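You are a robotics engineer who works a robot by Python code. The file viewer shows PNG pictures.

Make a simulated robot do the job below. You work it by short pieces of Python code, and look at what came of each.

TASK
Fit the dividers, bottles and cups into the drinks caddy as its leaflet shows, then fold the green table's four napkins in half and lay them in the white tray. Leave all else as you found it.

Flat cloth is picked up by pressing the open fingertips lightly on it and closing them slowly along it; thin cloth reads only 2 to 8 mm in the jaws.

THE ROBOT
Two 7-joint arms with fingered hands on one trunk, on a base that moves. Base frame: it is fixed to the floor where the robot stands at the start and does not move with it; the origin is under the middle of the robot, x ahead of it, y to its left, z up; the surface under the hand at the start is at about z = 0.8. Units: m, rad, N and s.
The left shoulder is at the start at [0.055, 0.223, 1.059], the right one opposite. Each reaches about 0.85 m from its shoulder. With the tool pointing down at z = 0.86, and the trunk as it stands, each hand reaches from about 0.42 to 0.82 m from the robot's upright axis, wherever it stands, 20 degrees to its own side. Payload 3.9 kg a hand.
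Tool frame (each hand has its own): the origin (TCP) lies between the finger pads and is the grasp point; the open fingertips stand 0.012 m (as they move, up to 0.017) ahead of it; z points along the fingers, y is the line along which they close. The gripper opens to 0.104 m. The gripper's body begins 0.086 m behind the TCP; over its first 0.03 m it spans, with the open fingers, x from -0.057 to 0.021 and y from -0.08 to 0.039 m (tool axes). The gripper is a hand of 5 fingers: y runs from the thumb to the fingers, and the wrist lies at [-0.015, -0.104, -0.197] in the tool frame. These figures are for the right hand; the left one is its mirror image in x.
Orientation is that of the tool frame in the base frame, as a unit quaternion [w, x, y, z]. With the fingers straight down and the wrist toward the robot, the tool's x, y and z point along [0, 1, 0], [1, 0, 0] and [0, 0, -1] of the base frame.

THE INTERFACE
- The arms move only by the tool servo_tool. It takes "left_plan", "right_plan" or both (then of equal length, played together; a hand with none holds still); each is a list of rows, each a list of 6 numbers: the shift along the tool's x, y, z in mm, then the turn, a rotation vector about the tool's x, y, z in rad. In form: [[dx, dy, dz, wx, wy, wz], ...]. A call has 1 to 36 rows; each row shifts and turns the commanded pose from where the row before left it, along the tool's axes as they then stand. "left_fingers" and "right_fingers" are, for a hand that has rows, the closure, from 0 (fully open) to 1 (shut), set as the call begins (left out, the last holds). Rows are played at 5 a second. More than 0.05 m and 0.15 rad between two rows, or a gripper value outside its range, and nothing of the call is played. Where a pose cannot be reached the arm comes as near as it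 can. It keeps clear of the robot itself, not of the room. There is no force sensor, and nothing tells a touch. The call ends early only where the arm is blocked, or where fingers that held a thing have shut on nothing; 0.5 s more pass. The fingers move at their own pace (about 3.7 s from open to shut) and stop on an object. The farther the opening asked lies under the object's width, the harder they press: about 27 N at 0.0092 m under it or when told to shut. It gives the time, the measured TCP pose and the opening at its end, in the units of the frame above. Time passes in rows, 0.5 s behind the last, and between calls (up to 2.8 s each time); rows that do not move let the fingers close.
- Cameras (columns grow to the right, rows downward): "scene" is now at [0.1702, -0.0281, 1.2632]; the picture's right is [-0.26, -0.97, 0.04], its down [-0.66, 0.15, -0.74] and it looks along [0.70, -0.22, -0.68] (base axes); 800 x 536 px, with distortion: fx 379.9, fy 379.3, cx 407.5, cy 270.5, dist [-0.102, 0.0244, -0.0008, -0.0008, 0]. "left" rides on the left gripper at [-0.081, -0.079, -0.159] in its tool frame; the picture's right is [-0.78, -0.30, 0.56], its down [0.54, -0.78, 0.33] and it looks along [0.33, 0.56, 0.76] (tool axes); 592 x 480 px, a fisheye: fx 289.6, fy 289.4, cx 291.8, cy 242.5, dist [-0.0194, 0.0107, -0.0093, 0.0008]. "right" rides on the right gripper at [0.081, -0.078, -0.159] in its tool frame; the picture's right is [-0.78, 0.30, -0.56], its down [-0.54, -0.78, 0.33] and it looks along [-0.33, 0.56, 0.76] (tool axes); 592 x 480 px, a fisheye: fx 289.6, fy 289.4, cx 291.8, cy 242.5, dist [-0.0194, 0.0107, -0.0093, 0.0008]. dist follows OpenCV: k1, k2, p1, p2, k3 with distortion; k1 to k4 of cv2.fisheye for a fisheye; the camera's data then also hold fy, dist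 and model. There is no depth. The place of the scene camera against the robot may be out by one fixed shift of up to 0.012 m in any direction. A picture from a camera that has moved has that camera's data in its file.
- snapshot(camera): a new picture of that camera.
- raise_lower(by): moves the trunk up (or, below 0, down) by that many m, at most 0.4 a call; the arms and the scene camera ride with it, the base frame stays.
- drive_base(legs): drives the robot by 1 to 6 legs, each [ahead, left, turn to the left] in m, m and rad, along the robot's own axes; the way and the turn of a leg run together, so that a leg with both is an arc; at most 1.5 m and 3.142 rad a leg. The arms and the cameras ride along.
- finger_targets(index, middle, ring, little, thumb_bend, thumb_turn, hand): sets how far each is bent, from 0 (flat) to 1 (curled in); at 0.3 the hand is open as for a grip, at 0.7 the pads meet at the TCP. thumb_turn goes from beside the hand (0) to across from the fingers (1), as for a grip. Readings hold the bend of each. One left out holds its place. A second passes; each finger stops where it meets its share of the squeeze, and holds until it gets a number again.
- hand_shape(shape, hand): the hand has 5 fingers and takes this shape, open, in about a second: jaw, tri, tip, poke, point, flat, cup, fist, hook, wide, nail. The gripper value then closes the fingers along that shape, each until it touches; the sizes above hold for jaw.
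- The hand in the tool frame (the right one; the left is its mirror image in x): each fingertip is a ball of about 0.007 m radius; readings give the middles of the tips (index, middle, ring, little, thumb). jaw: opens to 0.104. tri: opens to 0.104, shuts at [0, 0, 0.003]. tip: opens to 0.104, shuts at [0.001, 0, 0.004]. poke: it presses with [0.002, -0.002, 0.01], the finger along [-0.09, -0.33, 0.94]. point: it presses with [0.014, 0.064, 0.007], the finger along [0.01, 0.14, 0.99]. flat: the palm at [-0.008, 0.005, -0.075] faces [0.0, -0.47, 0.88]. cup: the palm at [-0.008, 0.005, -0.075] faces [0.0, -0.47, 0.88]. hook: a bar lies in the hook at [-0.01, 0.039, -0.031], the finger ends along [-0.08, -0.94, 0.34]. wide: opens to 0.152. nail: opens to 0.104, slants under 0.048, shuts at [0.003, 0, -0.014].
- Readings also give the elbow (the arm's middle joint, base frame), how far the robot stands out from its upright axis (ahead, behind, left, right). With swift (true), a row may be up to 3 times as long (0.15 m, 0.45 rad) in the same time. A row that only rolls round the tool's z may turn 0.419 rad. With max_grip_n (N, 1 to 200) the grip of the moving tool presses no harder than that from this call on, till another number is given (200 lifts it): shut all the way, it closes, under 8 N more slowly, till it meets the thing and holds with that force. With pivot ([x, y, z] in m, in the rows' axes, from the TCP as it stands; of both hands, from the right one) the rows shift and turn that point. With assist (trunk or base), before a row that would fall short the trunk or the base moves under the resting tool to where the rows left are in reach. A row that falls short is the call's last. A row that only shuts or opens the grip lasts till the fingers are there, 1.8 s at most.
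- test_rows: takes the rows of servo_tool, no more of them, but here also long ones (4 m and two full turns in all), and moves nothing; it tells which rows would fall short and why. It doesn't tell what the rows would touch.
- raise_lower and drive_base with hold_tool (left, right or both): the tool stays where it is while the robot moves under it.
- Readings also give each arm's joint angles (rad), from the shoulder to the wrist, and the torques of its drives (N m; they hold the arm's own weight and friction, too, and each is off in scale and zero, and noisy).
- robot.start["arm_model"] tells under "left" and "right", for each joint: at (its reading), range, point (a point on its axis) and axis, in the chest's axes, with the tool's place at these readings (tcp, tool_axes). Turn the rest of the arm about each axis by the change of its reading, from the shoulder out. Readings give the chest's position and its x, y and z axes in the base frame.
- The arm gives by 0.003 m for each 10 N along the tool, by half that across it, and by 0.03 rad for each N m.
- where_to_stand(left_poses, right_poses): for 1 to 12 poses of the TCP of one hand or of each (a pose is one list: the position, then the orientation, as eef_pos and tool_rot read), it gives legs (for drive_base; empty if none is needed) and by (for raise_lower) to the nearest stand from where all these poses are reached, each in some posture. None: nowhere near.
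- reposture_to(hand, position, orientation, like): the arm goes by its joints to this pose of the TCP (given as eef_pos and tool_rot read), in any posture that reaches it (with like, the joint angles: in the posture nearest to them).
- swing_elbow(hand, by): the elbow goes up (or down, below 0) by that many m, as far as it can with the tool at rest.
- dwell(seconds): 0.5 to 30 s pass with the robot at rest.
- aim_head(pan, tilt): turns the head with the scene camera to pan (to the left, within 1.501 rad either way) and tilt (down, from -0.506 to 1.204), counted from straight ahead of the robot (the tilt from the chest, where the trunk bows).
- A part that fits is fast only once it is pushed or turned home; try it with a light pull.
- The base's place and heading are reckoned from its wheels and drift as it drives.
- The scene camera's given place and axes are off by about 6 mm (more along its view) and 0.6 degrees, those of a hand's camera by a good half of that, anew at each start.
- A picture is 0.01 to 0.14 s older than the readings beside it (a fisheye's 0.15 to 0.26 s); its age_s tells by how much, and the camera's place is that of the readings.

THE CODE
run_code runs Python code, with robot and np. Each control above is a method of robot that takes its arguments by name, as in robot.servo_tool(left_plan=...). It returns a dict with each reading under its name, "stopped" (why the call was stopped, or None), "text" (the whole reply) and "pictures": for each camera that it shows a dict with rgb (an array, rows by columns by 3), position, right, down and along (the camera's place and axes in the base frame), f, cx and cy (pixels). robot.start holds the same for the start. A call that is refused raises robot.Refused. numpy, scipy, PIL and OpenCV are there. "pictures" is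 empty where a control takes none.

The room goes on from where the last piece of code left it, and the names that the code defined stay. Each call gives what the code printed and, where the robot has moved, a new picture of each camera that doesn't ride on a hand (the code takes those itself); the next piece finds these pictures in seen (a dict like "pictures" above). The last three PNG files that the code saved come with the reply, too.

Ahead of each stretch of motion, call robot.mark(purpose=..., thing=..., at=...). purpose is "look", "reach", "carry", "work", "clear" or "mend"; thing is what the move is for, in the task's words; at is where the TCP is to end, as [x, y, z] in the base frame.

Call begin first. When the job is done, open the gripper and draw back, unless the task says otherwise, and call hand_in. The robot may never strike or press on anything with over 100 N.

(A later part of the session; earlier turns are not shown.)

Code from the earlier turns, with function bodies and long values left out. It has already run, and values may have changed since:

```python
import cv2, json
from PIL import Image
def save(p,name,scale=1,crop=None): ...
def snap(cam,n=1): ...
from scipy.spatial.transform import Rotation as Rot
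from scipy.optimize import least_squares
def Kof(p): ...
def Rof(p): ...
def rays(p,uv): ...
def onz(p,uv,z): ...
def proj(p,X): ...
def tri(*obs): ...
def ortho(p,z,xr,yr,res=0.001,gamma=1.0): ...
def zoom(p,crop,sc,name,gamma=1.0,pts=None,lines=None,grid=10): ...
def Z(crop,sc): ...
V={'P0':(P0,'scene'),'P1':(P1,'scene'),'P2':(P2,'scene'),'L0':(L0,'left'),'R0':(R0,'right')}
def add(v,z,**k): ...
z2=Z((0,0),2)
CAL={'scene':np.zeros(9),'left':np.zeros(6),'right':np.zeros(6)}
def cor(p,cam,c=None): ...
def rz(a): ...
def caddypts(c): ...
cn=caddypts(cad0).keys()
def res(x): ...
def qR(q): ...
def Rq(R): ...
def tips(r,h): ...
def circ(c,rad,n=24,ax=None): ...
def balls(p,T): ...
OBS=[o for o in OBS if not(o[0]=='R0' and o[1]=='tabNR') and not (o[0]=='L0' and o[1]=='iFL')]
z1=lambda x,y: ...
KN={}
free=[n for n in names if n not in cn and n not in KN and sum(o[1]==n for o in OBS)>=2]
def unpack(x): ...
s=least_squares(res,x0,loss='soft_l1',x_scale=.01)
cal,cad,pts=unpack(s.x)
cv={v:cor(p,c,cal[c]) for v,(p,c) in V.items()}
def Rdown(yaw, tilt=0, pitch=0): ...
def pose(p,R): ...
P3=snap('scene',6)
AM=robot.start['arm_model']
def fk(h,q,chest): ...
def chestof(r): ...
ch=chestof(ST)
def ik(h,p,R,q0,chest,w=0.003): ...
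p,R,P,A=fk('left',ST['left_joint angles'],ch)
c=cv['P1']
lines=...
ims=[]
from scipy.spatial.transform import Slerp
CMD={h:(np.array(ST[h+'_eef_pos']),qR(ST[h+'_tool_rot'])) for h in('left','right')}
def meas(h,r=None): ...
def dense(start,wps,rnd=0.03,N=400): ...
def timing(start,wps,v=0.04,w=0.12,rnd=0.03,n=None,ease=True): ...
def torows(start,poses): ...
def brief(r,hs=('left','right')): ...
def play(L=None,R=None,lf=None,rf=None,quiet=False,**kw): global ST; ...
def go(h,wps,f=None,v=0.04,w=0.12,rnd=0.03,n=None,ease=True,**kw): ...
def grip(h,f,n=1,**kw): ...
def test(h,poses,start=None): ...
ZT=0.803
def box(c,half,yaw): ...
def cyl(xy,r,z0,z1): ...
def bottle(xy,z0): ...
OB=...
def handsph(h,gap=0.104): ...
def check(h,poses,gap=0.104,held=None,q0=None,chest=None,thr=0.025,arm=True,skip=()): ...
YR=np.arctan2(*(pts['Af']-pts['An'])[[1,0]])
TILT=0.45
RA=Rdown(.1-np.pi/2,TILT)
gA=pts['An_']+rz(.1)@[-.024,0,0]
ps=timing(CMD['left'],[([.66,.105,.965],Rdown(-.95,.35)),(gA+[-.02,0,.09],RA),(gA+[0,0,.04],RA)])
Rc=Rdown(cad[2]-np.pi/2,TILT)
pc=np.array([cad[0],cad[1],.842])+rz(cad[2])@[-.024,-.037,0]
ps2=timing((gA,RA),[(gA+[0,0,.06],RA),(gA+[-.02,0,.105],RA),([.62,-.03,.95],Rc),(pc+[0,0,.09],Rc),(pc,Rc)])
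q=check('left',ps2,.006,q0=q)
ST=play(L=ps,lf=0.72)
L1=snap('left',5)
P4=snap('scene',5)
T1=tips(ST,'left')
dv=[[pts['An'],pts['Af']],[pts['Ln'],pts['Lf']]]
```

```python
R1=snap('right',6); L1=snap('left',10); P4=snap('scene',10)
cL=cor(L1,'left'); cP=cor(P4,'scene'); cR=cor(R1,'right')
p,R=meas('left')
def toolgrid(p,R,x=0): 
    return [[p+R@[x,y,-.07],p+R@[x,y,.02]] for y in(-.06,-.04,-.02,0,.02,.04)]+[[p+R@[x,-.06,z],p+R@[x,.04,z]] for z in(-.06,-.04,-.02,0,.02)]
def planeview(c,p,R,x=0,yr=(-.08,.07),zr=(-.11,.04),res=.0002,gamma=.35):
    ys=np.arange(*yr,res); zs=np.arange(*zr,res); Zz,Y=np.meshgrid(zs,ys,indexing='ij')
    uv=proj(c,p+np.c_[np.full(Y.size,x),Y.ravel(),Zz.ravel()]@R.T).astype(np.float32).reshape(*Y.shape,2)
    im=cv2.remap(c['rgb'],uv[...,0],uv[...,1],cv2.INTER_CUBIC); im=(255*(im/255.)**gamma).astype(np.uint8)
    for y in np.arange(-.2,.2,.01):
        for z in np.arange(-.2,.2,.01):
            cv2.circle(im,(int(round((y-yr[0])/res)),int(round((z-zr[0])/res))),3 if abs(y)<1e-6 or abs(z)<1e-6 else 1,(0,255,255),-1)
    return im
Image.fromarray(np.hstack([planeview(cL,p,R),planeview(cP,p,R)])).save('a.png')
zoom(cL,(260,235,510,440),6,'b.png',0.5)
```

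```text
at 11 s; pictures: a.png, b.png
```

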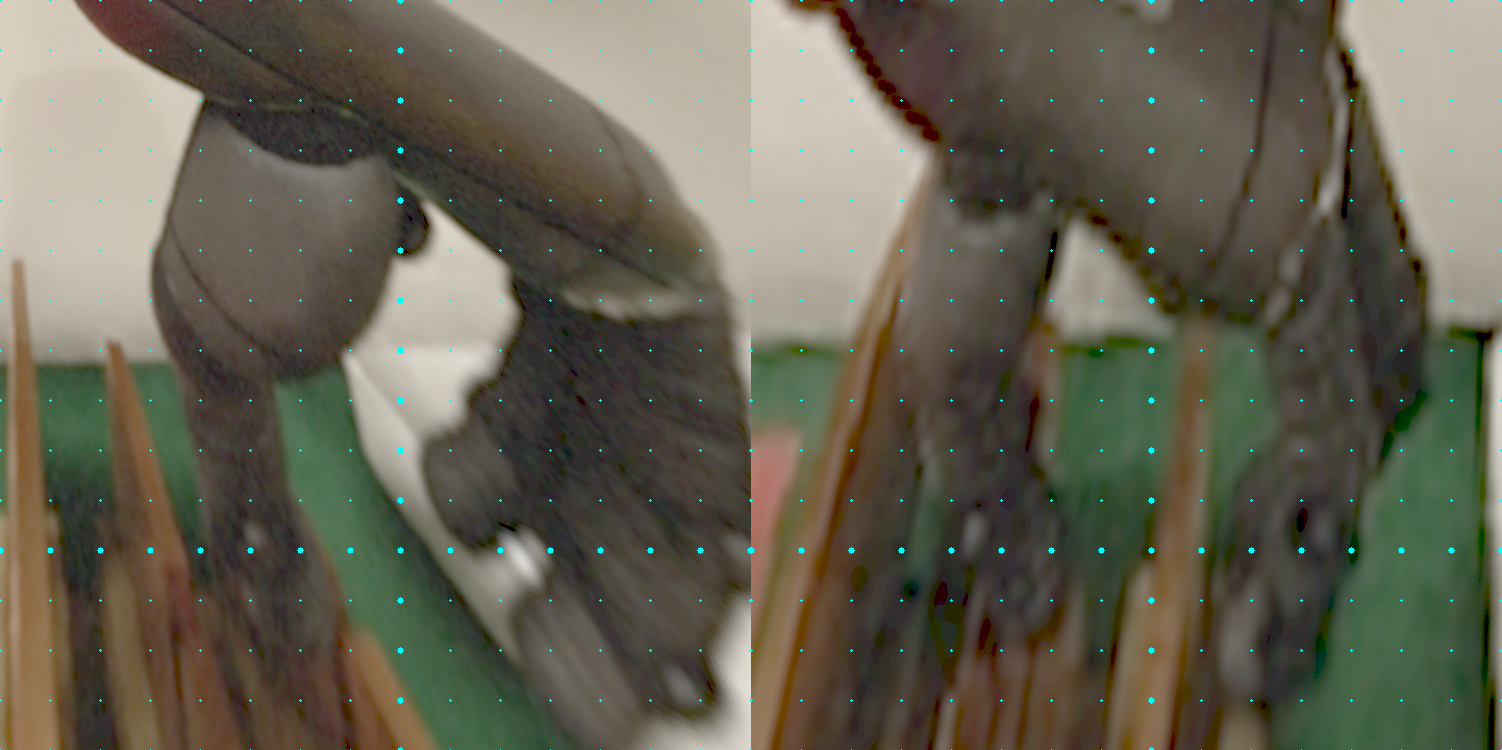

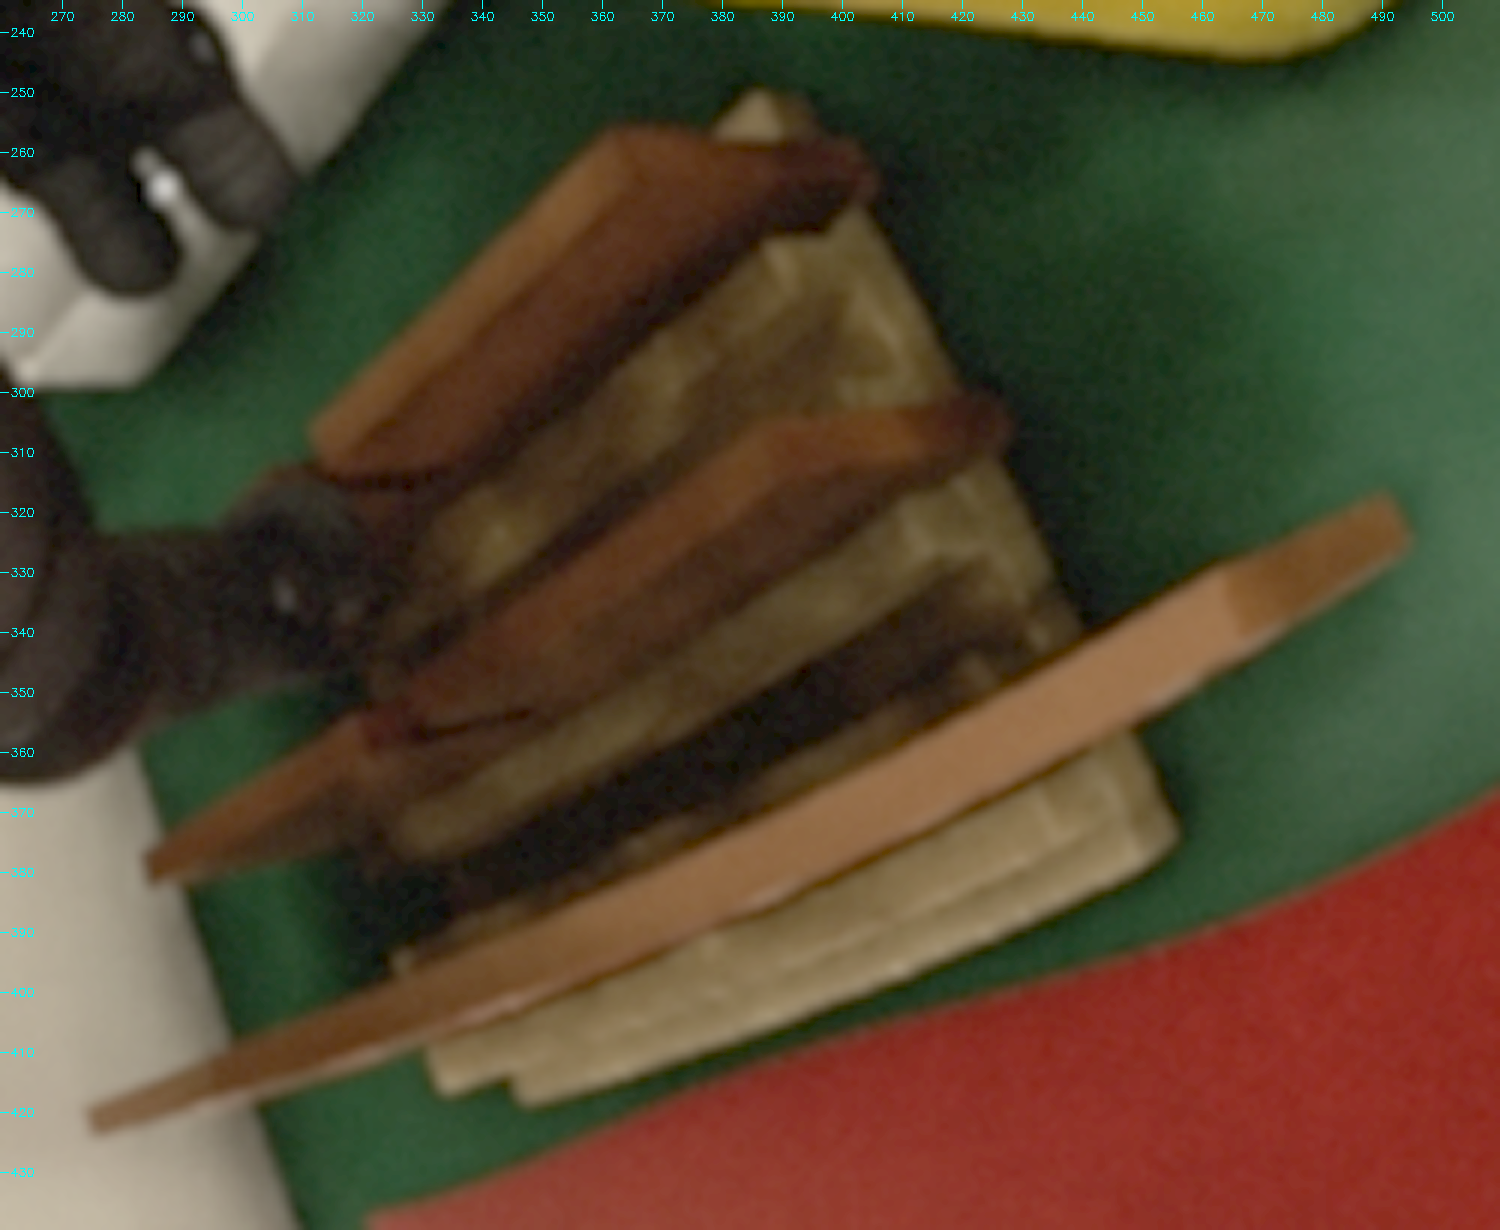

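```python
V['L1']=(L1,'left'); V['P4']=(P4,'scene'); V['P3']=(P3,'scene')
add('L1',Z((260,235),6),An=(620,150),Bn=(772,445),Bf=(148,866),Ln=(1231,604),Lnb=(1400,515),Lf=(92,1122))
add('L0',Z((240,160),8),Bn=(610,765))
add('P4',Z((200,60),5),c1=(647,886),c2=(937,869),b1=(378,1030),oFL=(946,1184),Lnb=(470,1043),redFR=(434,715))
add('P3',z2,oFL=(811,73),oNL=(892,275),oNR=(1251,184),bNL=(891,324),bNR=(1209,240),b2=(709,97),pinkNR=(551,387),pinkFL=(248,121),redNL=(243,97),tabNR=(1367,322))
def solve(flat=('pinkNR','pinkFL','redNL','tabFR')):
    global free,s,cal,cad,pts,cv
    names=sorted({n for v,n,u in OBS})
    free=[n for n in names if n not in cn and n not in KN and sum(o[1]==n for o in OBS)>=2]
    cv={v:cor(p,c) for v,(p,c) in V.items()}
    X0={n:pts[n] if n in pts else tri(*[(cv[v],u) for v,m,u in OBS if m==n])[0] for n in free}
    x0=np.r_[s.x[:29],np.concatenate([X0[n] for n in free])]
    s=least_squares(res,x0,loss='soft_l1',x_scale=.01); cal,cad,pts=unpack(s.x); CAL.update(cal)
    cv={v:cor(p,c) for v,(p,c) in V.items()}
    print(cal,cad)
    for v,n,u in OBS:
        if n in pts:
            e=proj(cv[v],pts[n])[0]-u
            if np.abs(e).max()>1.2: print(v,n,e)
solve()
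for n in free:
    if n[0] in 'ABLcb': print(n,pts[n])
# cheek of B, near top corner, and rack base
zl=Z((260,235),6)
for nm,u in dict(LcheekNear=(1112,775),LcheekFar=(442,1092),baseNear=(1178,830),baseFar=(520,1105),BcheekFar=(400,840)).items():
    print(nm,[np.round(onz(cv['L1'],zl(*u),z)[0],4) for z in(.81,.82,.83,.84)])
print(tri((cv['L1'],zl(442,1092)),(cv['P2'],Z((460,160),9)(240,378))))
print(tri((cv['R0'],Z((60,0),8)(818,125)),(cv['P2'],Z((460,160),9)(697,390)),(cv['L0'],Z((240,160),8)(598,222))))
```

```text
{'scene': array([ 0.0021,  0.0029, -0.0201,  0.0002, -0.0096,  0.0029,  0.005 ,  0.0007, -0.0052]), 'left': array([ 0.0004,  0.0005,  0.0018,  0.0005, -0.0039, -0.0055]), 'right': array([ 0.001 , -0.0005,  0.0013, -0.0014,  0.0042,  0.0001])} [ 0.5001 -0.133   0.3046  0.8012  0.0559  0.1623  0.2367  0.0104]
L0 oFR [-0.2241  1.4891]
L0 Ln [1.9641 0.0263]
P0 b2 [-0.9254 -1.6574]
L0 c3 [ 0.4922 -1.4572]
P2 b2 [ 0.4306 -1.2369]
P1 c1 [-0.0809  1.3905]
P1 c2 [-0.5287  2.0653]
P1 Af [-0.0215 -1.5609]
P1 shL [-0.2453  1.6113]
P2 trFR [2.3419 1.32  ]
P3 oNL [ 1.7267 -0.0539]
P3 bNL [-1.5828  1.0454]
P3 b2 [-0.171   2.9638]
Af [0.8471 0.1215 0.8512]
An [0.7027 0.1063 0.856 ]
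An_ [0.7715 0.1125 0.855 ]
Bf [0.841  0.1569 0.8532]
Bn [0.6995 0.1418 0.8545]
Bn_ [0.7701 0.1499 0.8539]
Lf [0.8724 0.1974 0.8583]
Ln [0.6596 0.1746 0.8555]
Lnb [0.6582 0.1743 0.8123]
b1 [0.5044 0.1391 0.9579]
b2 [0.4137 0.0502 0.9571]
bluePinkFL [ 0.572  -0.4109  0.7954]
c1 [0.6409 0.097  0.8937]
c2 [0.644  0.0041 0.894 ]
c3 [ 0.6619 -0.1826  0.8936]
c4 [ 0.6716 -0.2762  0.8934]
LcheekNear [array([0.7028, 0.1875, 0.81  ]), array([0.6969, 0.1868, 0.82  ]), array([0.691, 0.186, 0.83 ]), array([0.685 , 0.1853, 0.84  ])]
LcheekFar [array([0.8413, 0.2073, 0.81  ]), array([0.8277, 0.2055, 0.82  ]), array([0.8141, 0.2036, 0.83  ]), array([0.8005, 0.2018, 0.84  ])]
baseNear [array([0.6968, 0.1965, 0.81  ]), array([0.6912, 0.1953, 0.82  ]), array([0.6857, 0.194 , 0.83  ]), array([0.6801, 0.1928, 0.84  ])]
baseFar [array([0.8223, 0.2115, 0.81  ]), array([0.8098, 0.2094, 0.82  ]), array([0.7972, 0.2074, 0.83  ]), array([0.7847, 0.2053, 0.84  ])]
BcheekFar [array([0.8333, 0.1623, 0.81  ]), array([0.8202, 0.1629, 0.82  ]), array([0.807 , 0.1636, 0.83  ]), array([0.7939, 0.1642, 0.84  ])]
(array([0.8142, 0.206 , 0.8225]), [array([6.9, 0. ]), array([ 1.5, -2.7])])
(array([0.8282, 0.1068, 0.8279]), [array([-0.3,  0.5]), array([ 0.4, -0.6]), array([-0.3,  0.3])])
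at 11 s; pictures: none, as the robot has not moved
```

```python
YR=0.106
RA=Rdown(YR-np.pi/2,TILT)
cA=np.array([.772,.1135,.855])
gA=cA+rz(YR)@[-.019,-.0008,-.0105]
go('left',[(gA+[0,0,.024],RA),(gA,RA)],f=0.84,v=0.012,rnd=.01)
L2=snap('left',3)
print(ST['left_fingertips'])
zoom(cor(L2,'left'),(200,180,520,440),4,'a.png',0.5,grid=20)
```

```text
left pos [0.7529 0.1112 0.8467] err mm [-0.3  0.5  2.2] rot err [-0.002 -0.003 -0.006] gap 0.0166 elbow [0.374, 0.281, 1.01] 
   q [1.548, 0.23, -1.066, 0.599, 1.587, -1.072, -1.429] tq [21.73, -0.02, 2.52, 3.48, 0.25, 0.61, -0.1]
[[-0.0092, 0.0147, 0.0041], [0.0091, 0.0153, 0.0031], [0.0249, -0.0072, -0.0552], [0.0368, -0.0074, -0.062], [0.0004, -0.0164, 0.0025]]
at 12 s; pictures: scene, a.png
```

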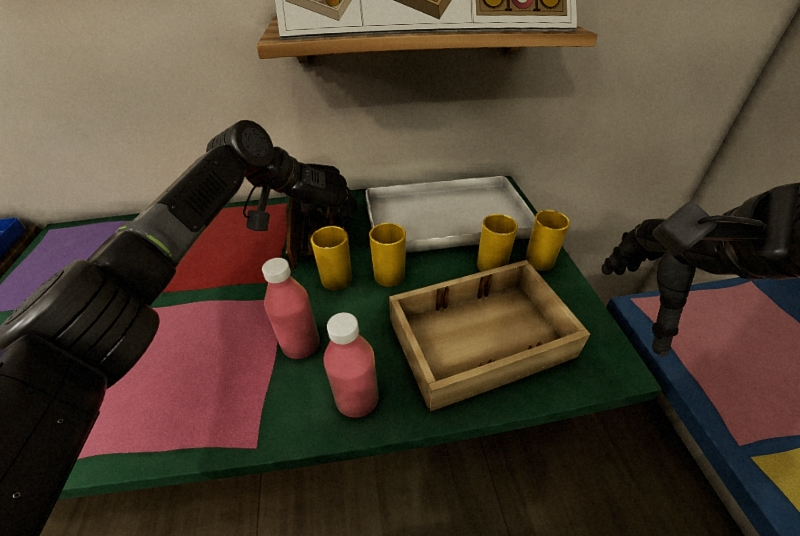

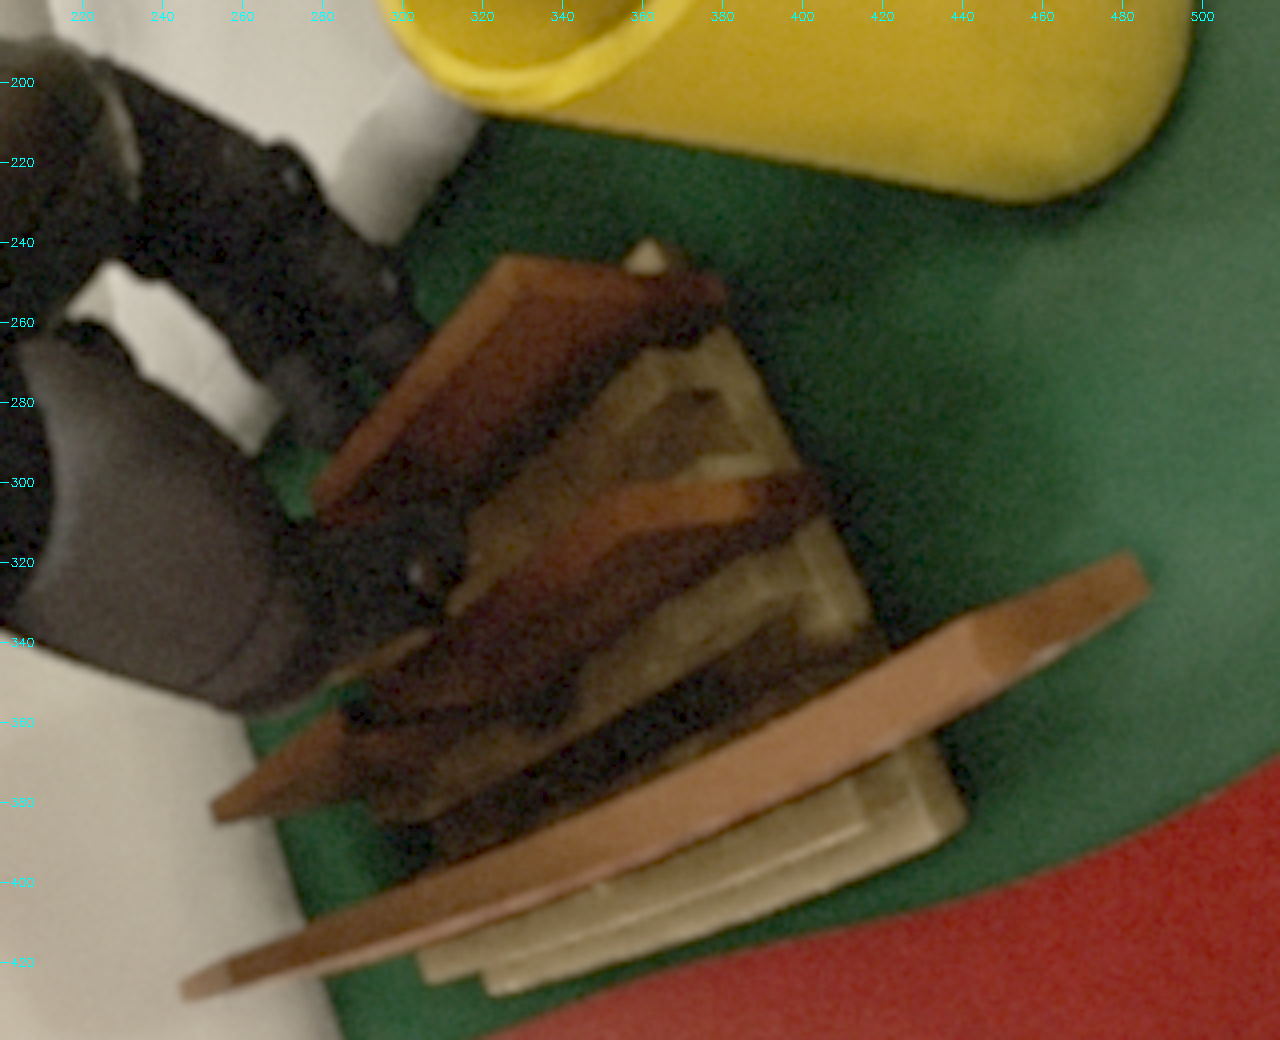

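```python
grip('left',1.0)
print(ST['left_fingertips'],ST['left_finger_gap'])
L3=snap('left',3); G3=meas('left')
robot.mark(purpose='carry',thing='first short divider',at=[float(x) for x in pc])
go('left',[(gA+[0,0,.055],RA)],v=0.02)
print(ST['left_fingertips'],ST['left_finger_gap'])
L4=snap('left',6); G4=meas('left'); P5=snap('scene',4); R2=snap('right',4)
zoom(cor(L3,'left'),(200,180,520,440),4,'a.png',0.5,grid=20)
zoom(cor(L4,'left'),(230,210,420,370),7,'b.png',0.45)
zoom(cor(P5,'scene'),(280,130,400,270),8,'c.png',0.5)
```

```text
left pos [0.7527 0.1107 0.8468] err mm [-0.5  0.   2.3] rot err [-0.002 -0.003 -0.006] gap 0.0042 elbow [0.374, 0.281, 1.01] 
   q [1.548, 0.23, -1.066, 0.599, 1.588, -1.072, -1.431] tq [21.82, 0.49, 2.67, 3.54, 0.27, 0.58, -0.13]
[[-0.0021, 0.0072, 0.0025], [0.0092, 0.0073, 0.0035], [0.0247, -0.0065, -0.0602], [0.0356, -0.0077, -0.0651], [0.0013, -0.0081, 0.0023]] 0.0042
left pos [0.7522 0.1112 0.9016] err mm [-1.   0.5  2.1] rot err [-0.002 -0.003 -0.006] gap 0.0025 elbow [0.377, 0.283, 1.04] 
   q [1.644, 0.237, -1.096, 0.607, 1.618, -1.134, -1.377] tq [22.21, 0.61, 2.65, 2.84, 0.37, 0.53, -0.13]
[[-0.0078, 0.007, 0.0045], [0.0092, 0.0073, 0.0035], [0.0253, -0.0038, -0.0665], [0.0374, -0.0062, -0.07], [0.0006, -0.0069, 0.0018]] 0.0025
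at 15 s; pictures: scene, a.png, b.png, c.png
```

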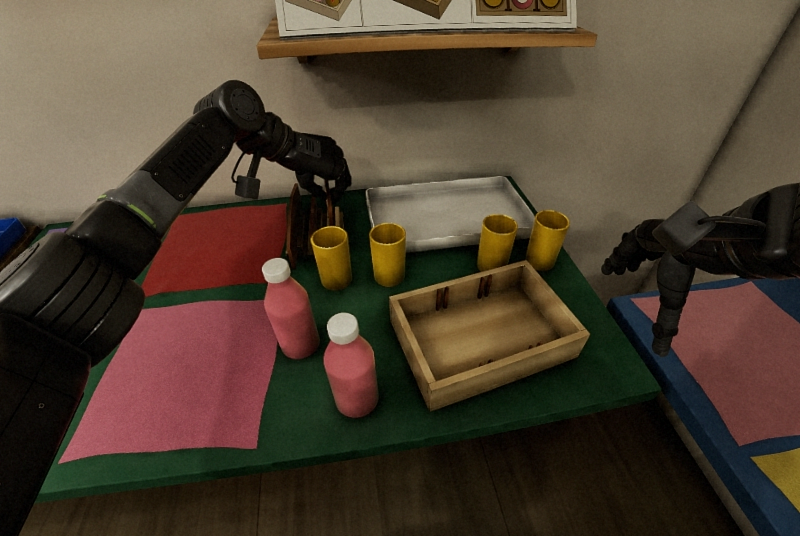

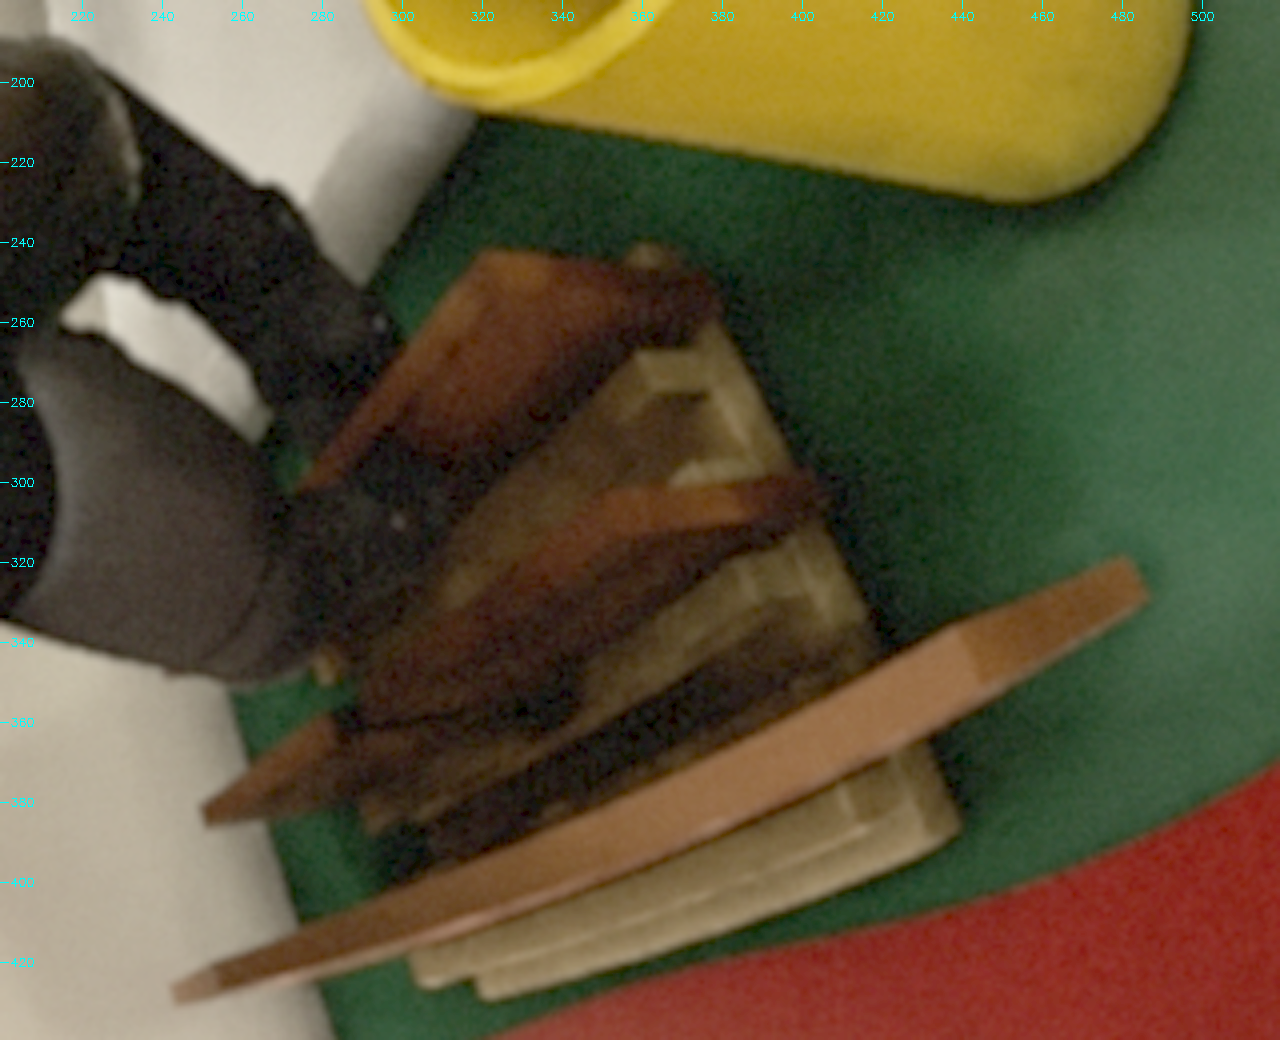

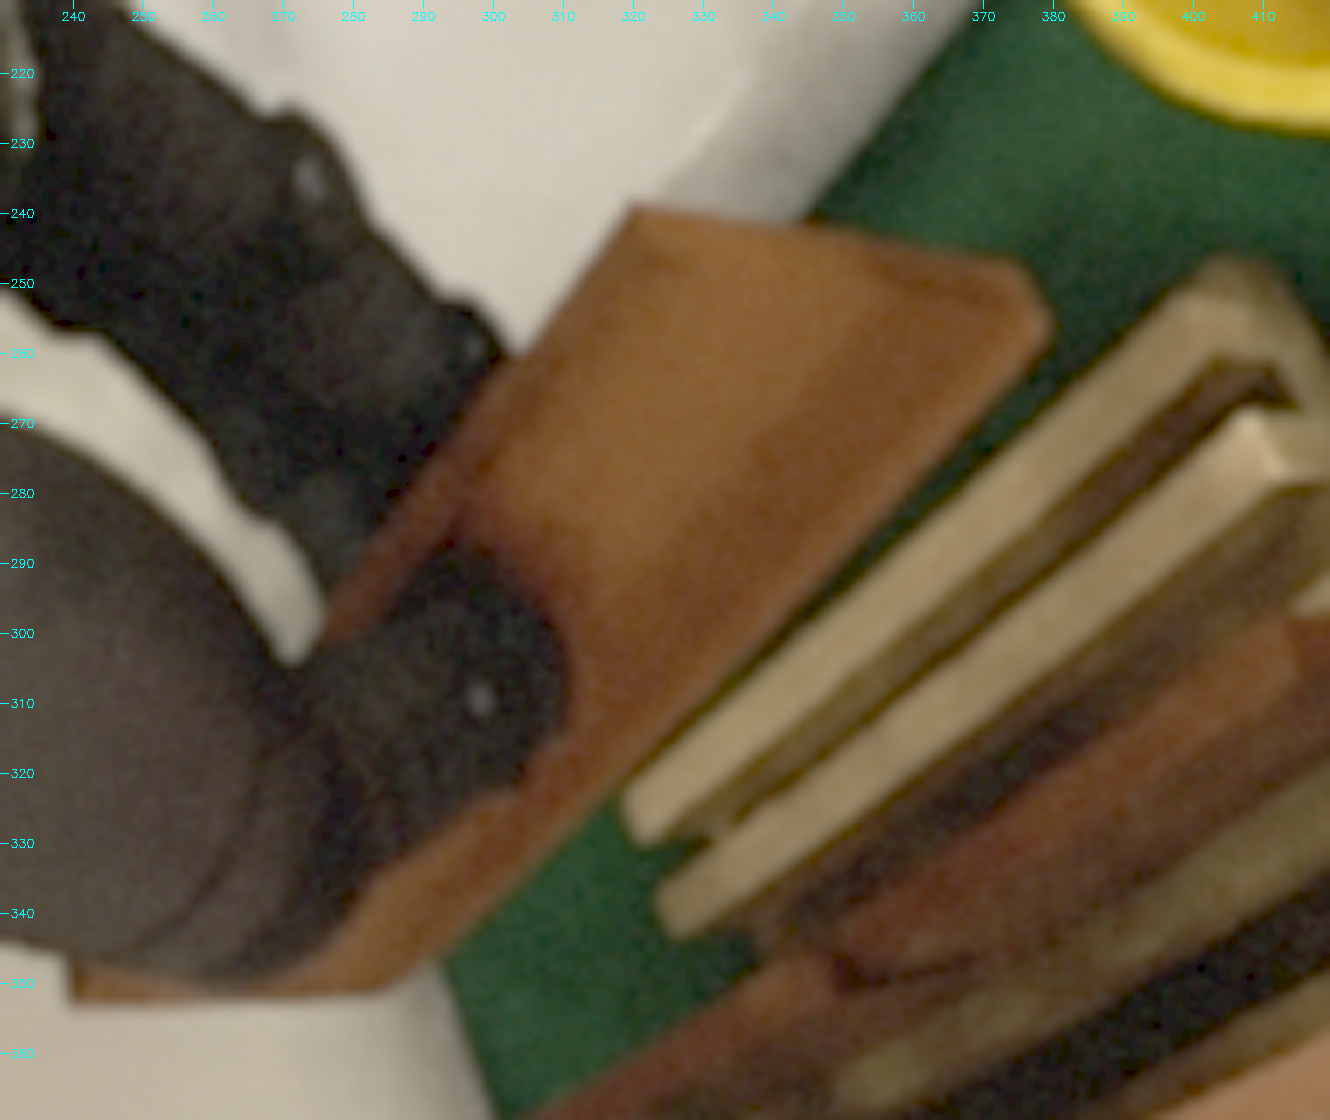

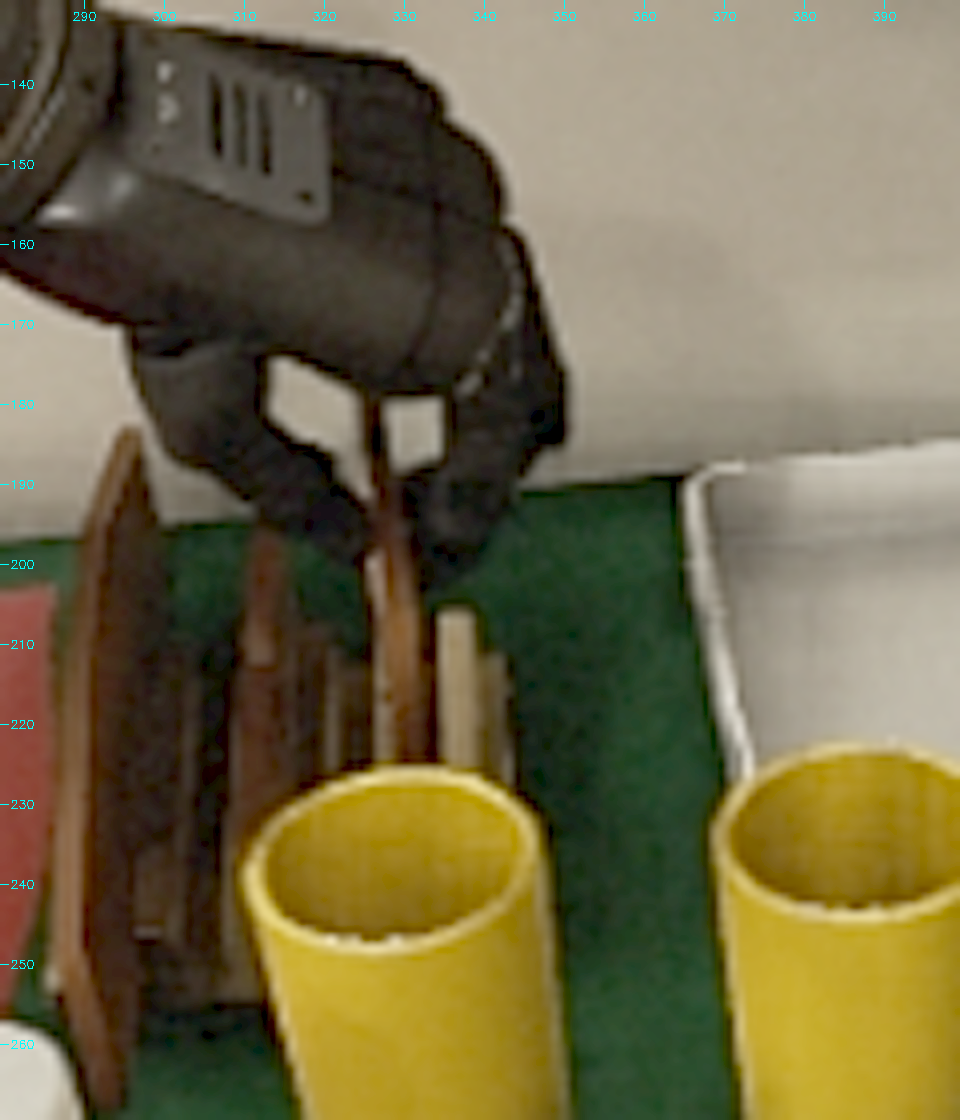

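```python
def cadF(c=None):
    c=cad if c is None else c
    return np.array([c[0],c[1],c[3]]),rz(c[2])
def rect(c,o,ex,ey,xr,yr,res=.0002,gamma=.5,tick=.01):
    xs=np.arange(*xr,res); ys=np.arange(*yr,res); Y,X=np.meshgrid(ys,xs,indexing='ij')
    uv=proj(c,o+X.ravel()[:,None]*ex+Y.ravel()[:,None]*ey).astype(np.float32).reshape(*X.shape,2)
    im=cv2.remap(c['rgb'],uv[...,0],uv[...,1],cv2.INTER_CUBIC); im=(255*(im/255.)**gamma).astype(np.uint8)
    for x in np.arange(-.5,.5,tick):
        for y in np.arange(-.5,.5,tick):
            cv2.circle(im,(int(round((x-xr[0])/res)),int(round((y-yr[0])/res))),2 if abs(x)<1e-6 or abs(y)<1e-6 else 1,(0,255,255),-1)
    return im
o,Rk=cadF()
ims=[rect(cv[v],o+Rk@[cad[5]/2-cad[7]-.003,0,cad[4]],-Rk[:,1],np.array([0,0,-1.]),(-.12,.12),(-.01,.055)) for v in('R0','P4','P2','P3')]
Image.fromarray(np.vstack(ims)).save('a.png')
Rc=Rdown(cad[2]-np.pi/2,TILT); pc=np.array([cad[0],cad[1],.905])+Rk@[-.019,-.037,0]
held=(np.array([RA.T@(rz(YR)@[x+.019,0,z]) for x in np.linspace(-.067,.067,9) for z in(-.031,.008)]),.004)
ps=timing(CMD['left'],[(gA+[-.012,0,.108],RA),([.66,-.01,.955],Rdown(.2-np.pi/2,TILT)),(pc+[.02,.03,.04],Rc),(pc,Rc)])
check('left',ps,.006,held=held)
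print(test('left',ps))
```

```text
left 13 rows; close: {('shelf', 'wrist'): (0.0105, 1), ('shelf', 'arm'): (0.0235, 1), ('c2', 'held'): (0.0233, 5), ('caddy', 'held'): (0.011, 12)} ik err 0.0000 q [ 1.65 -0.   -1.4   1.61  0.91 -1.25  0.23] elbow [0.3824 0.2024 1.0372]
every row is in reach
left fingertips at the last pose, as now bent (base frame): [[0.488, -0.182, 0.9], [0.503, -0.177, 0.908], [0.484, -0.171, 0.977], [0.492, -0.167, 0.986], [0.491, -0.166, 0.906]]
at 15 s; pictures: scene, a.png
```

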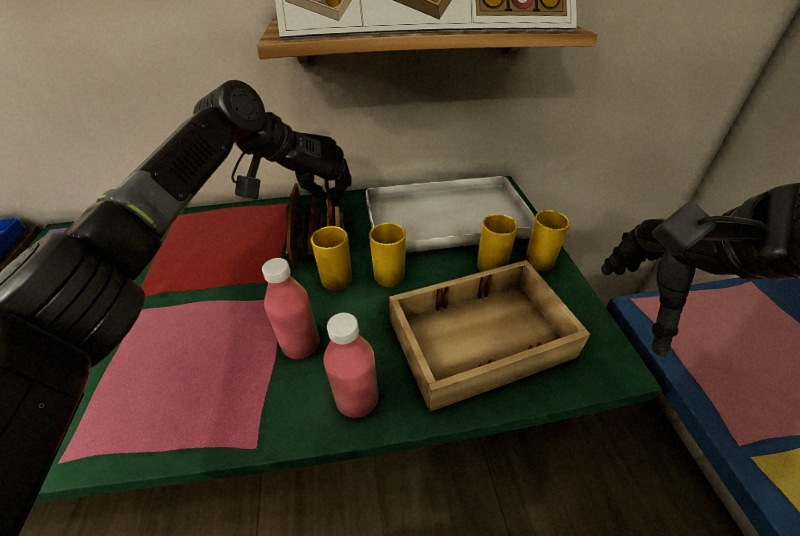

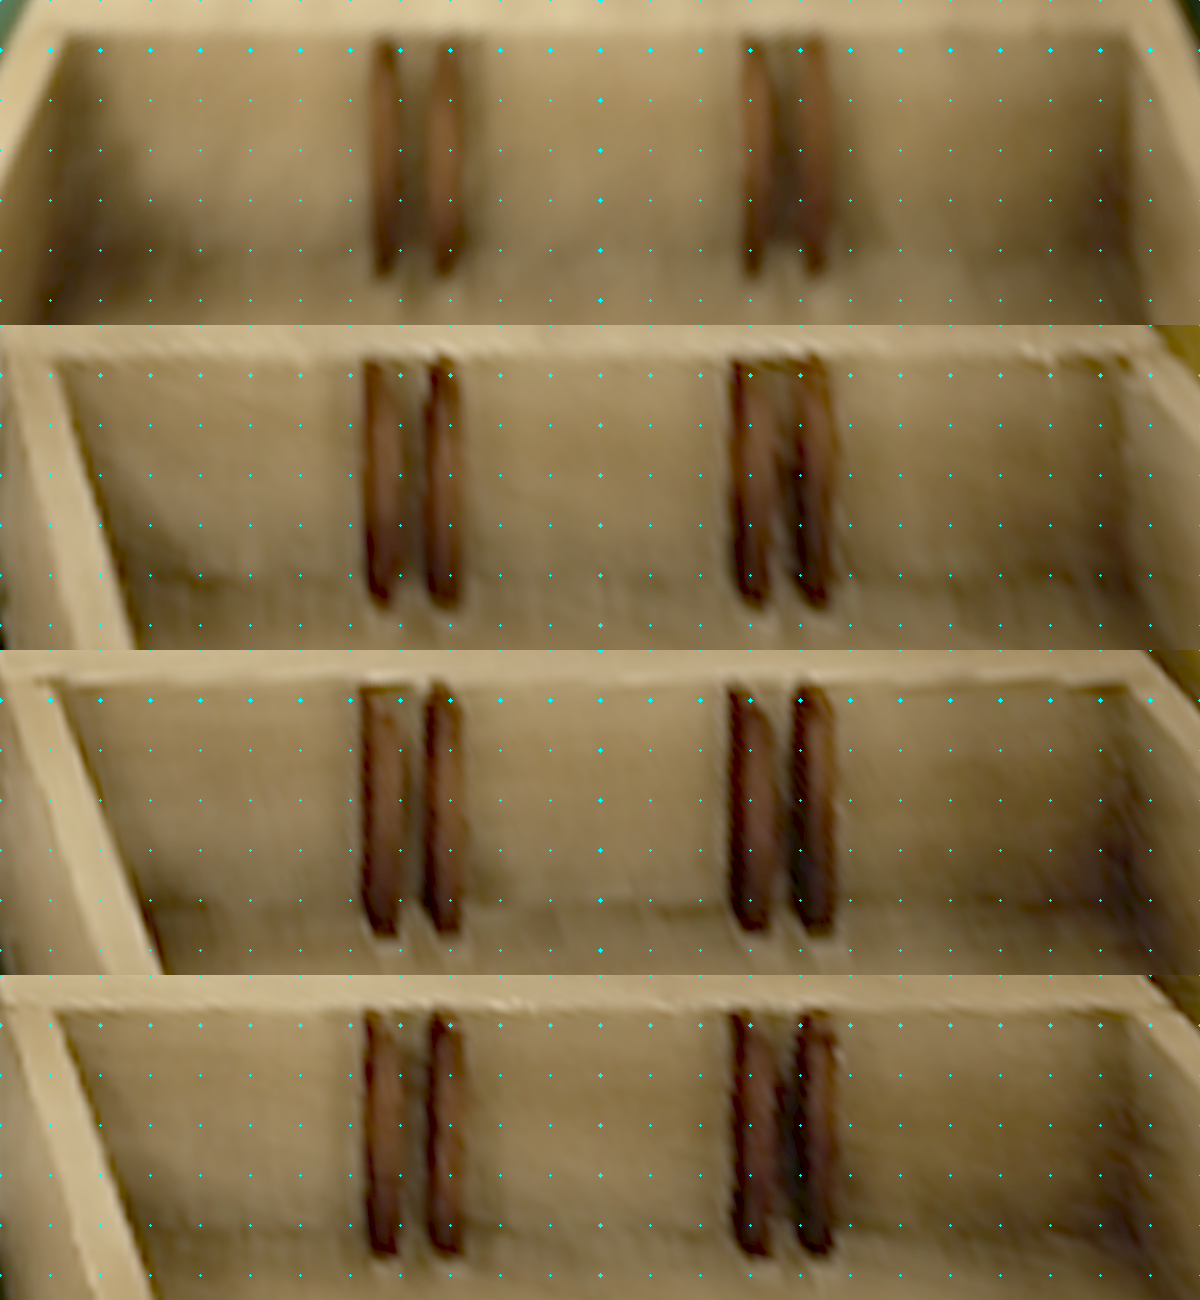

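```python
ps=timing(CMD['left'],[(gA+[-.028,0,.098],RA),([.685,.075,.948],Rdown(.13-np.pi/2,TILT)),(pc+[.045,.06,.045],Rc),(pc,Rc)],rnd=.02)
check('left',ps,.006,held=held)
play(L=ps)
print(ST['left_fingertips'])
L5=snap('left',8); G5=meas('left'); P5=snap('scene',8); R5=snap('right',8)
zoom(cor(L5,'left'),(200,150,500,450),4,'a.png',0.55,grid=20)
zoom(cor(R5,'right'),(0,40,300,320),5,'b.png',0.55,grid=20)
zoom(cor(P5,'scene'),(380,230,600,420),6,'c.png',0.55)
```

```text
left 13 rows; close: {('c1', 'held'): (0.0147, 1), ('c2', 'held'): (0.0175, 4), ('caddy', 'held'): (0.011, 12)} ik err 0.0000 q [ 1.64 -0.01 -1.38  1.61  0.9  -1.26  0.22] elbow [0.382  0.2017 1.0333]
left pos [ 0.4914 -0.1736  0.907 ] err mm [-1.7  0.4  2. ] rot err [ 0.003  0.002 -0.003] gap 0.0025 elbow [0.382, 0.206, 1.046] 
   q [1.677, 0.007, -1.414, 1.627, 0.932, -1.236, 0.246] tq [17.16, -0.14, 6.02, 1.12, -0.71, 0.53, -0.14]
[[-0.0078, 0.007, 0.0045], [0.0092, 0.0073, 0.0035], [0.0253, -0.0038, -0.0665], [0.0374, -0.0062, -0.07], [0.0006, -0.0069, 0.0018]]
at 18 s; pictures: scene, a.png, b.png, c.png
```

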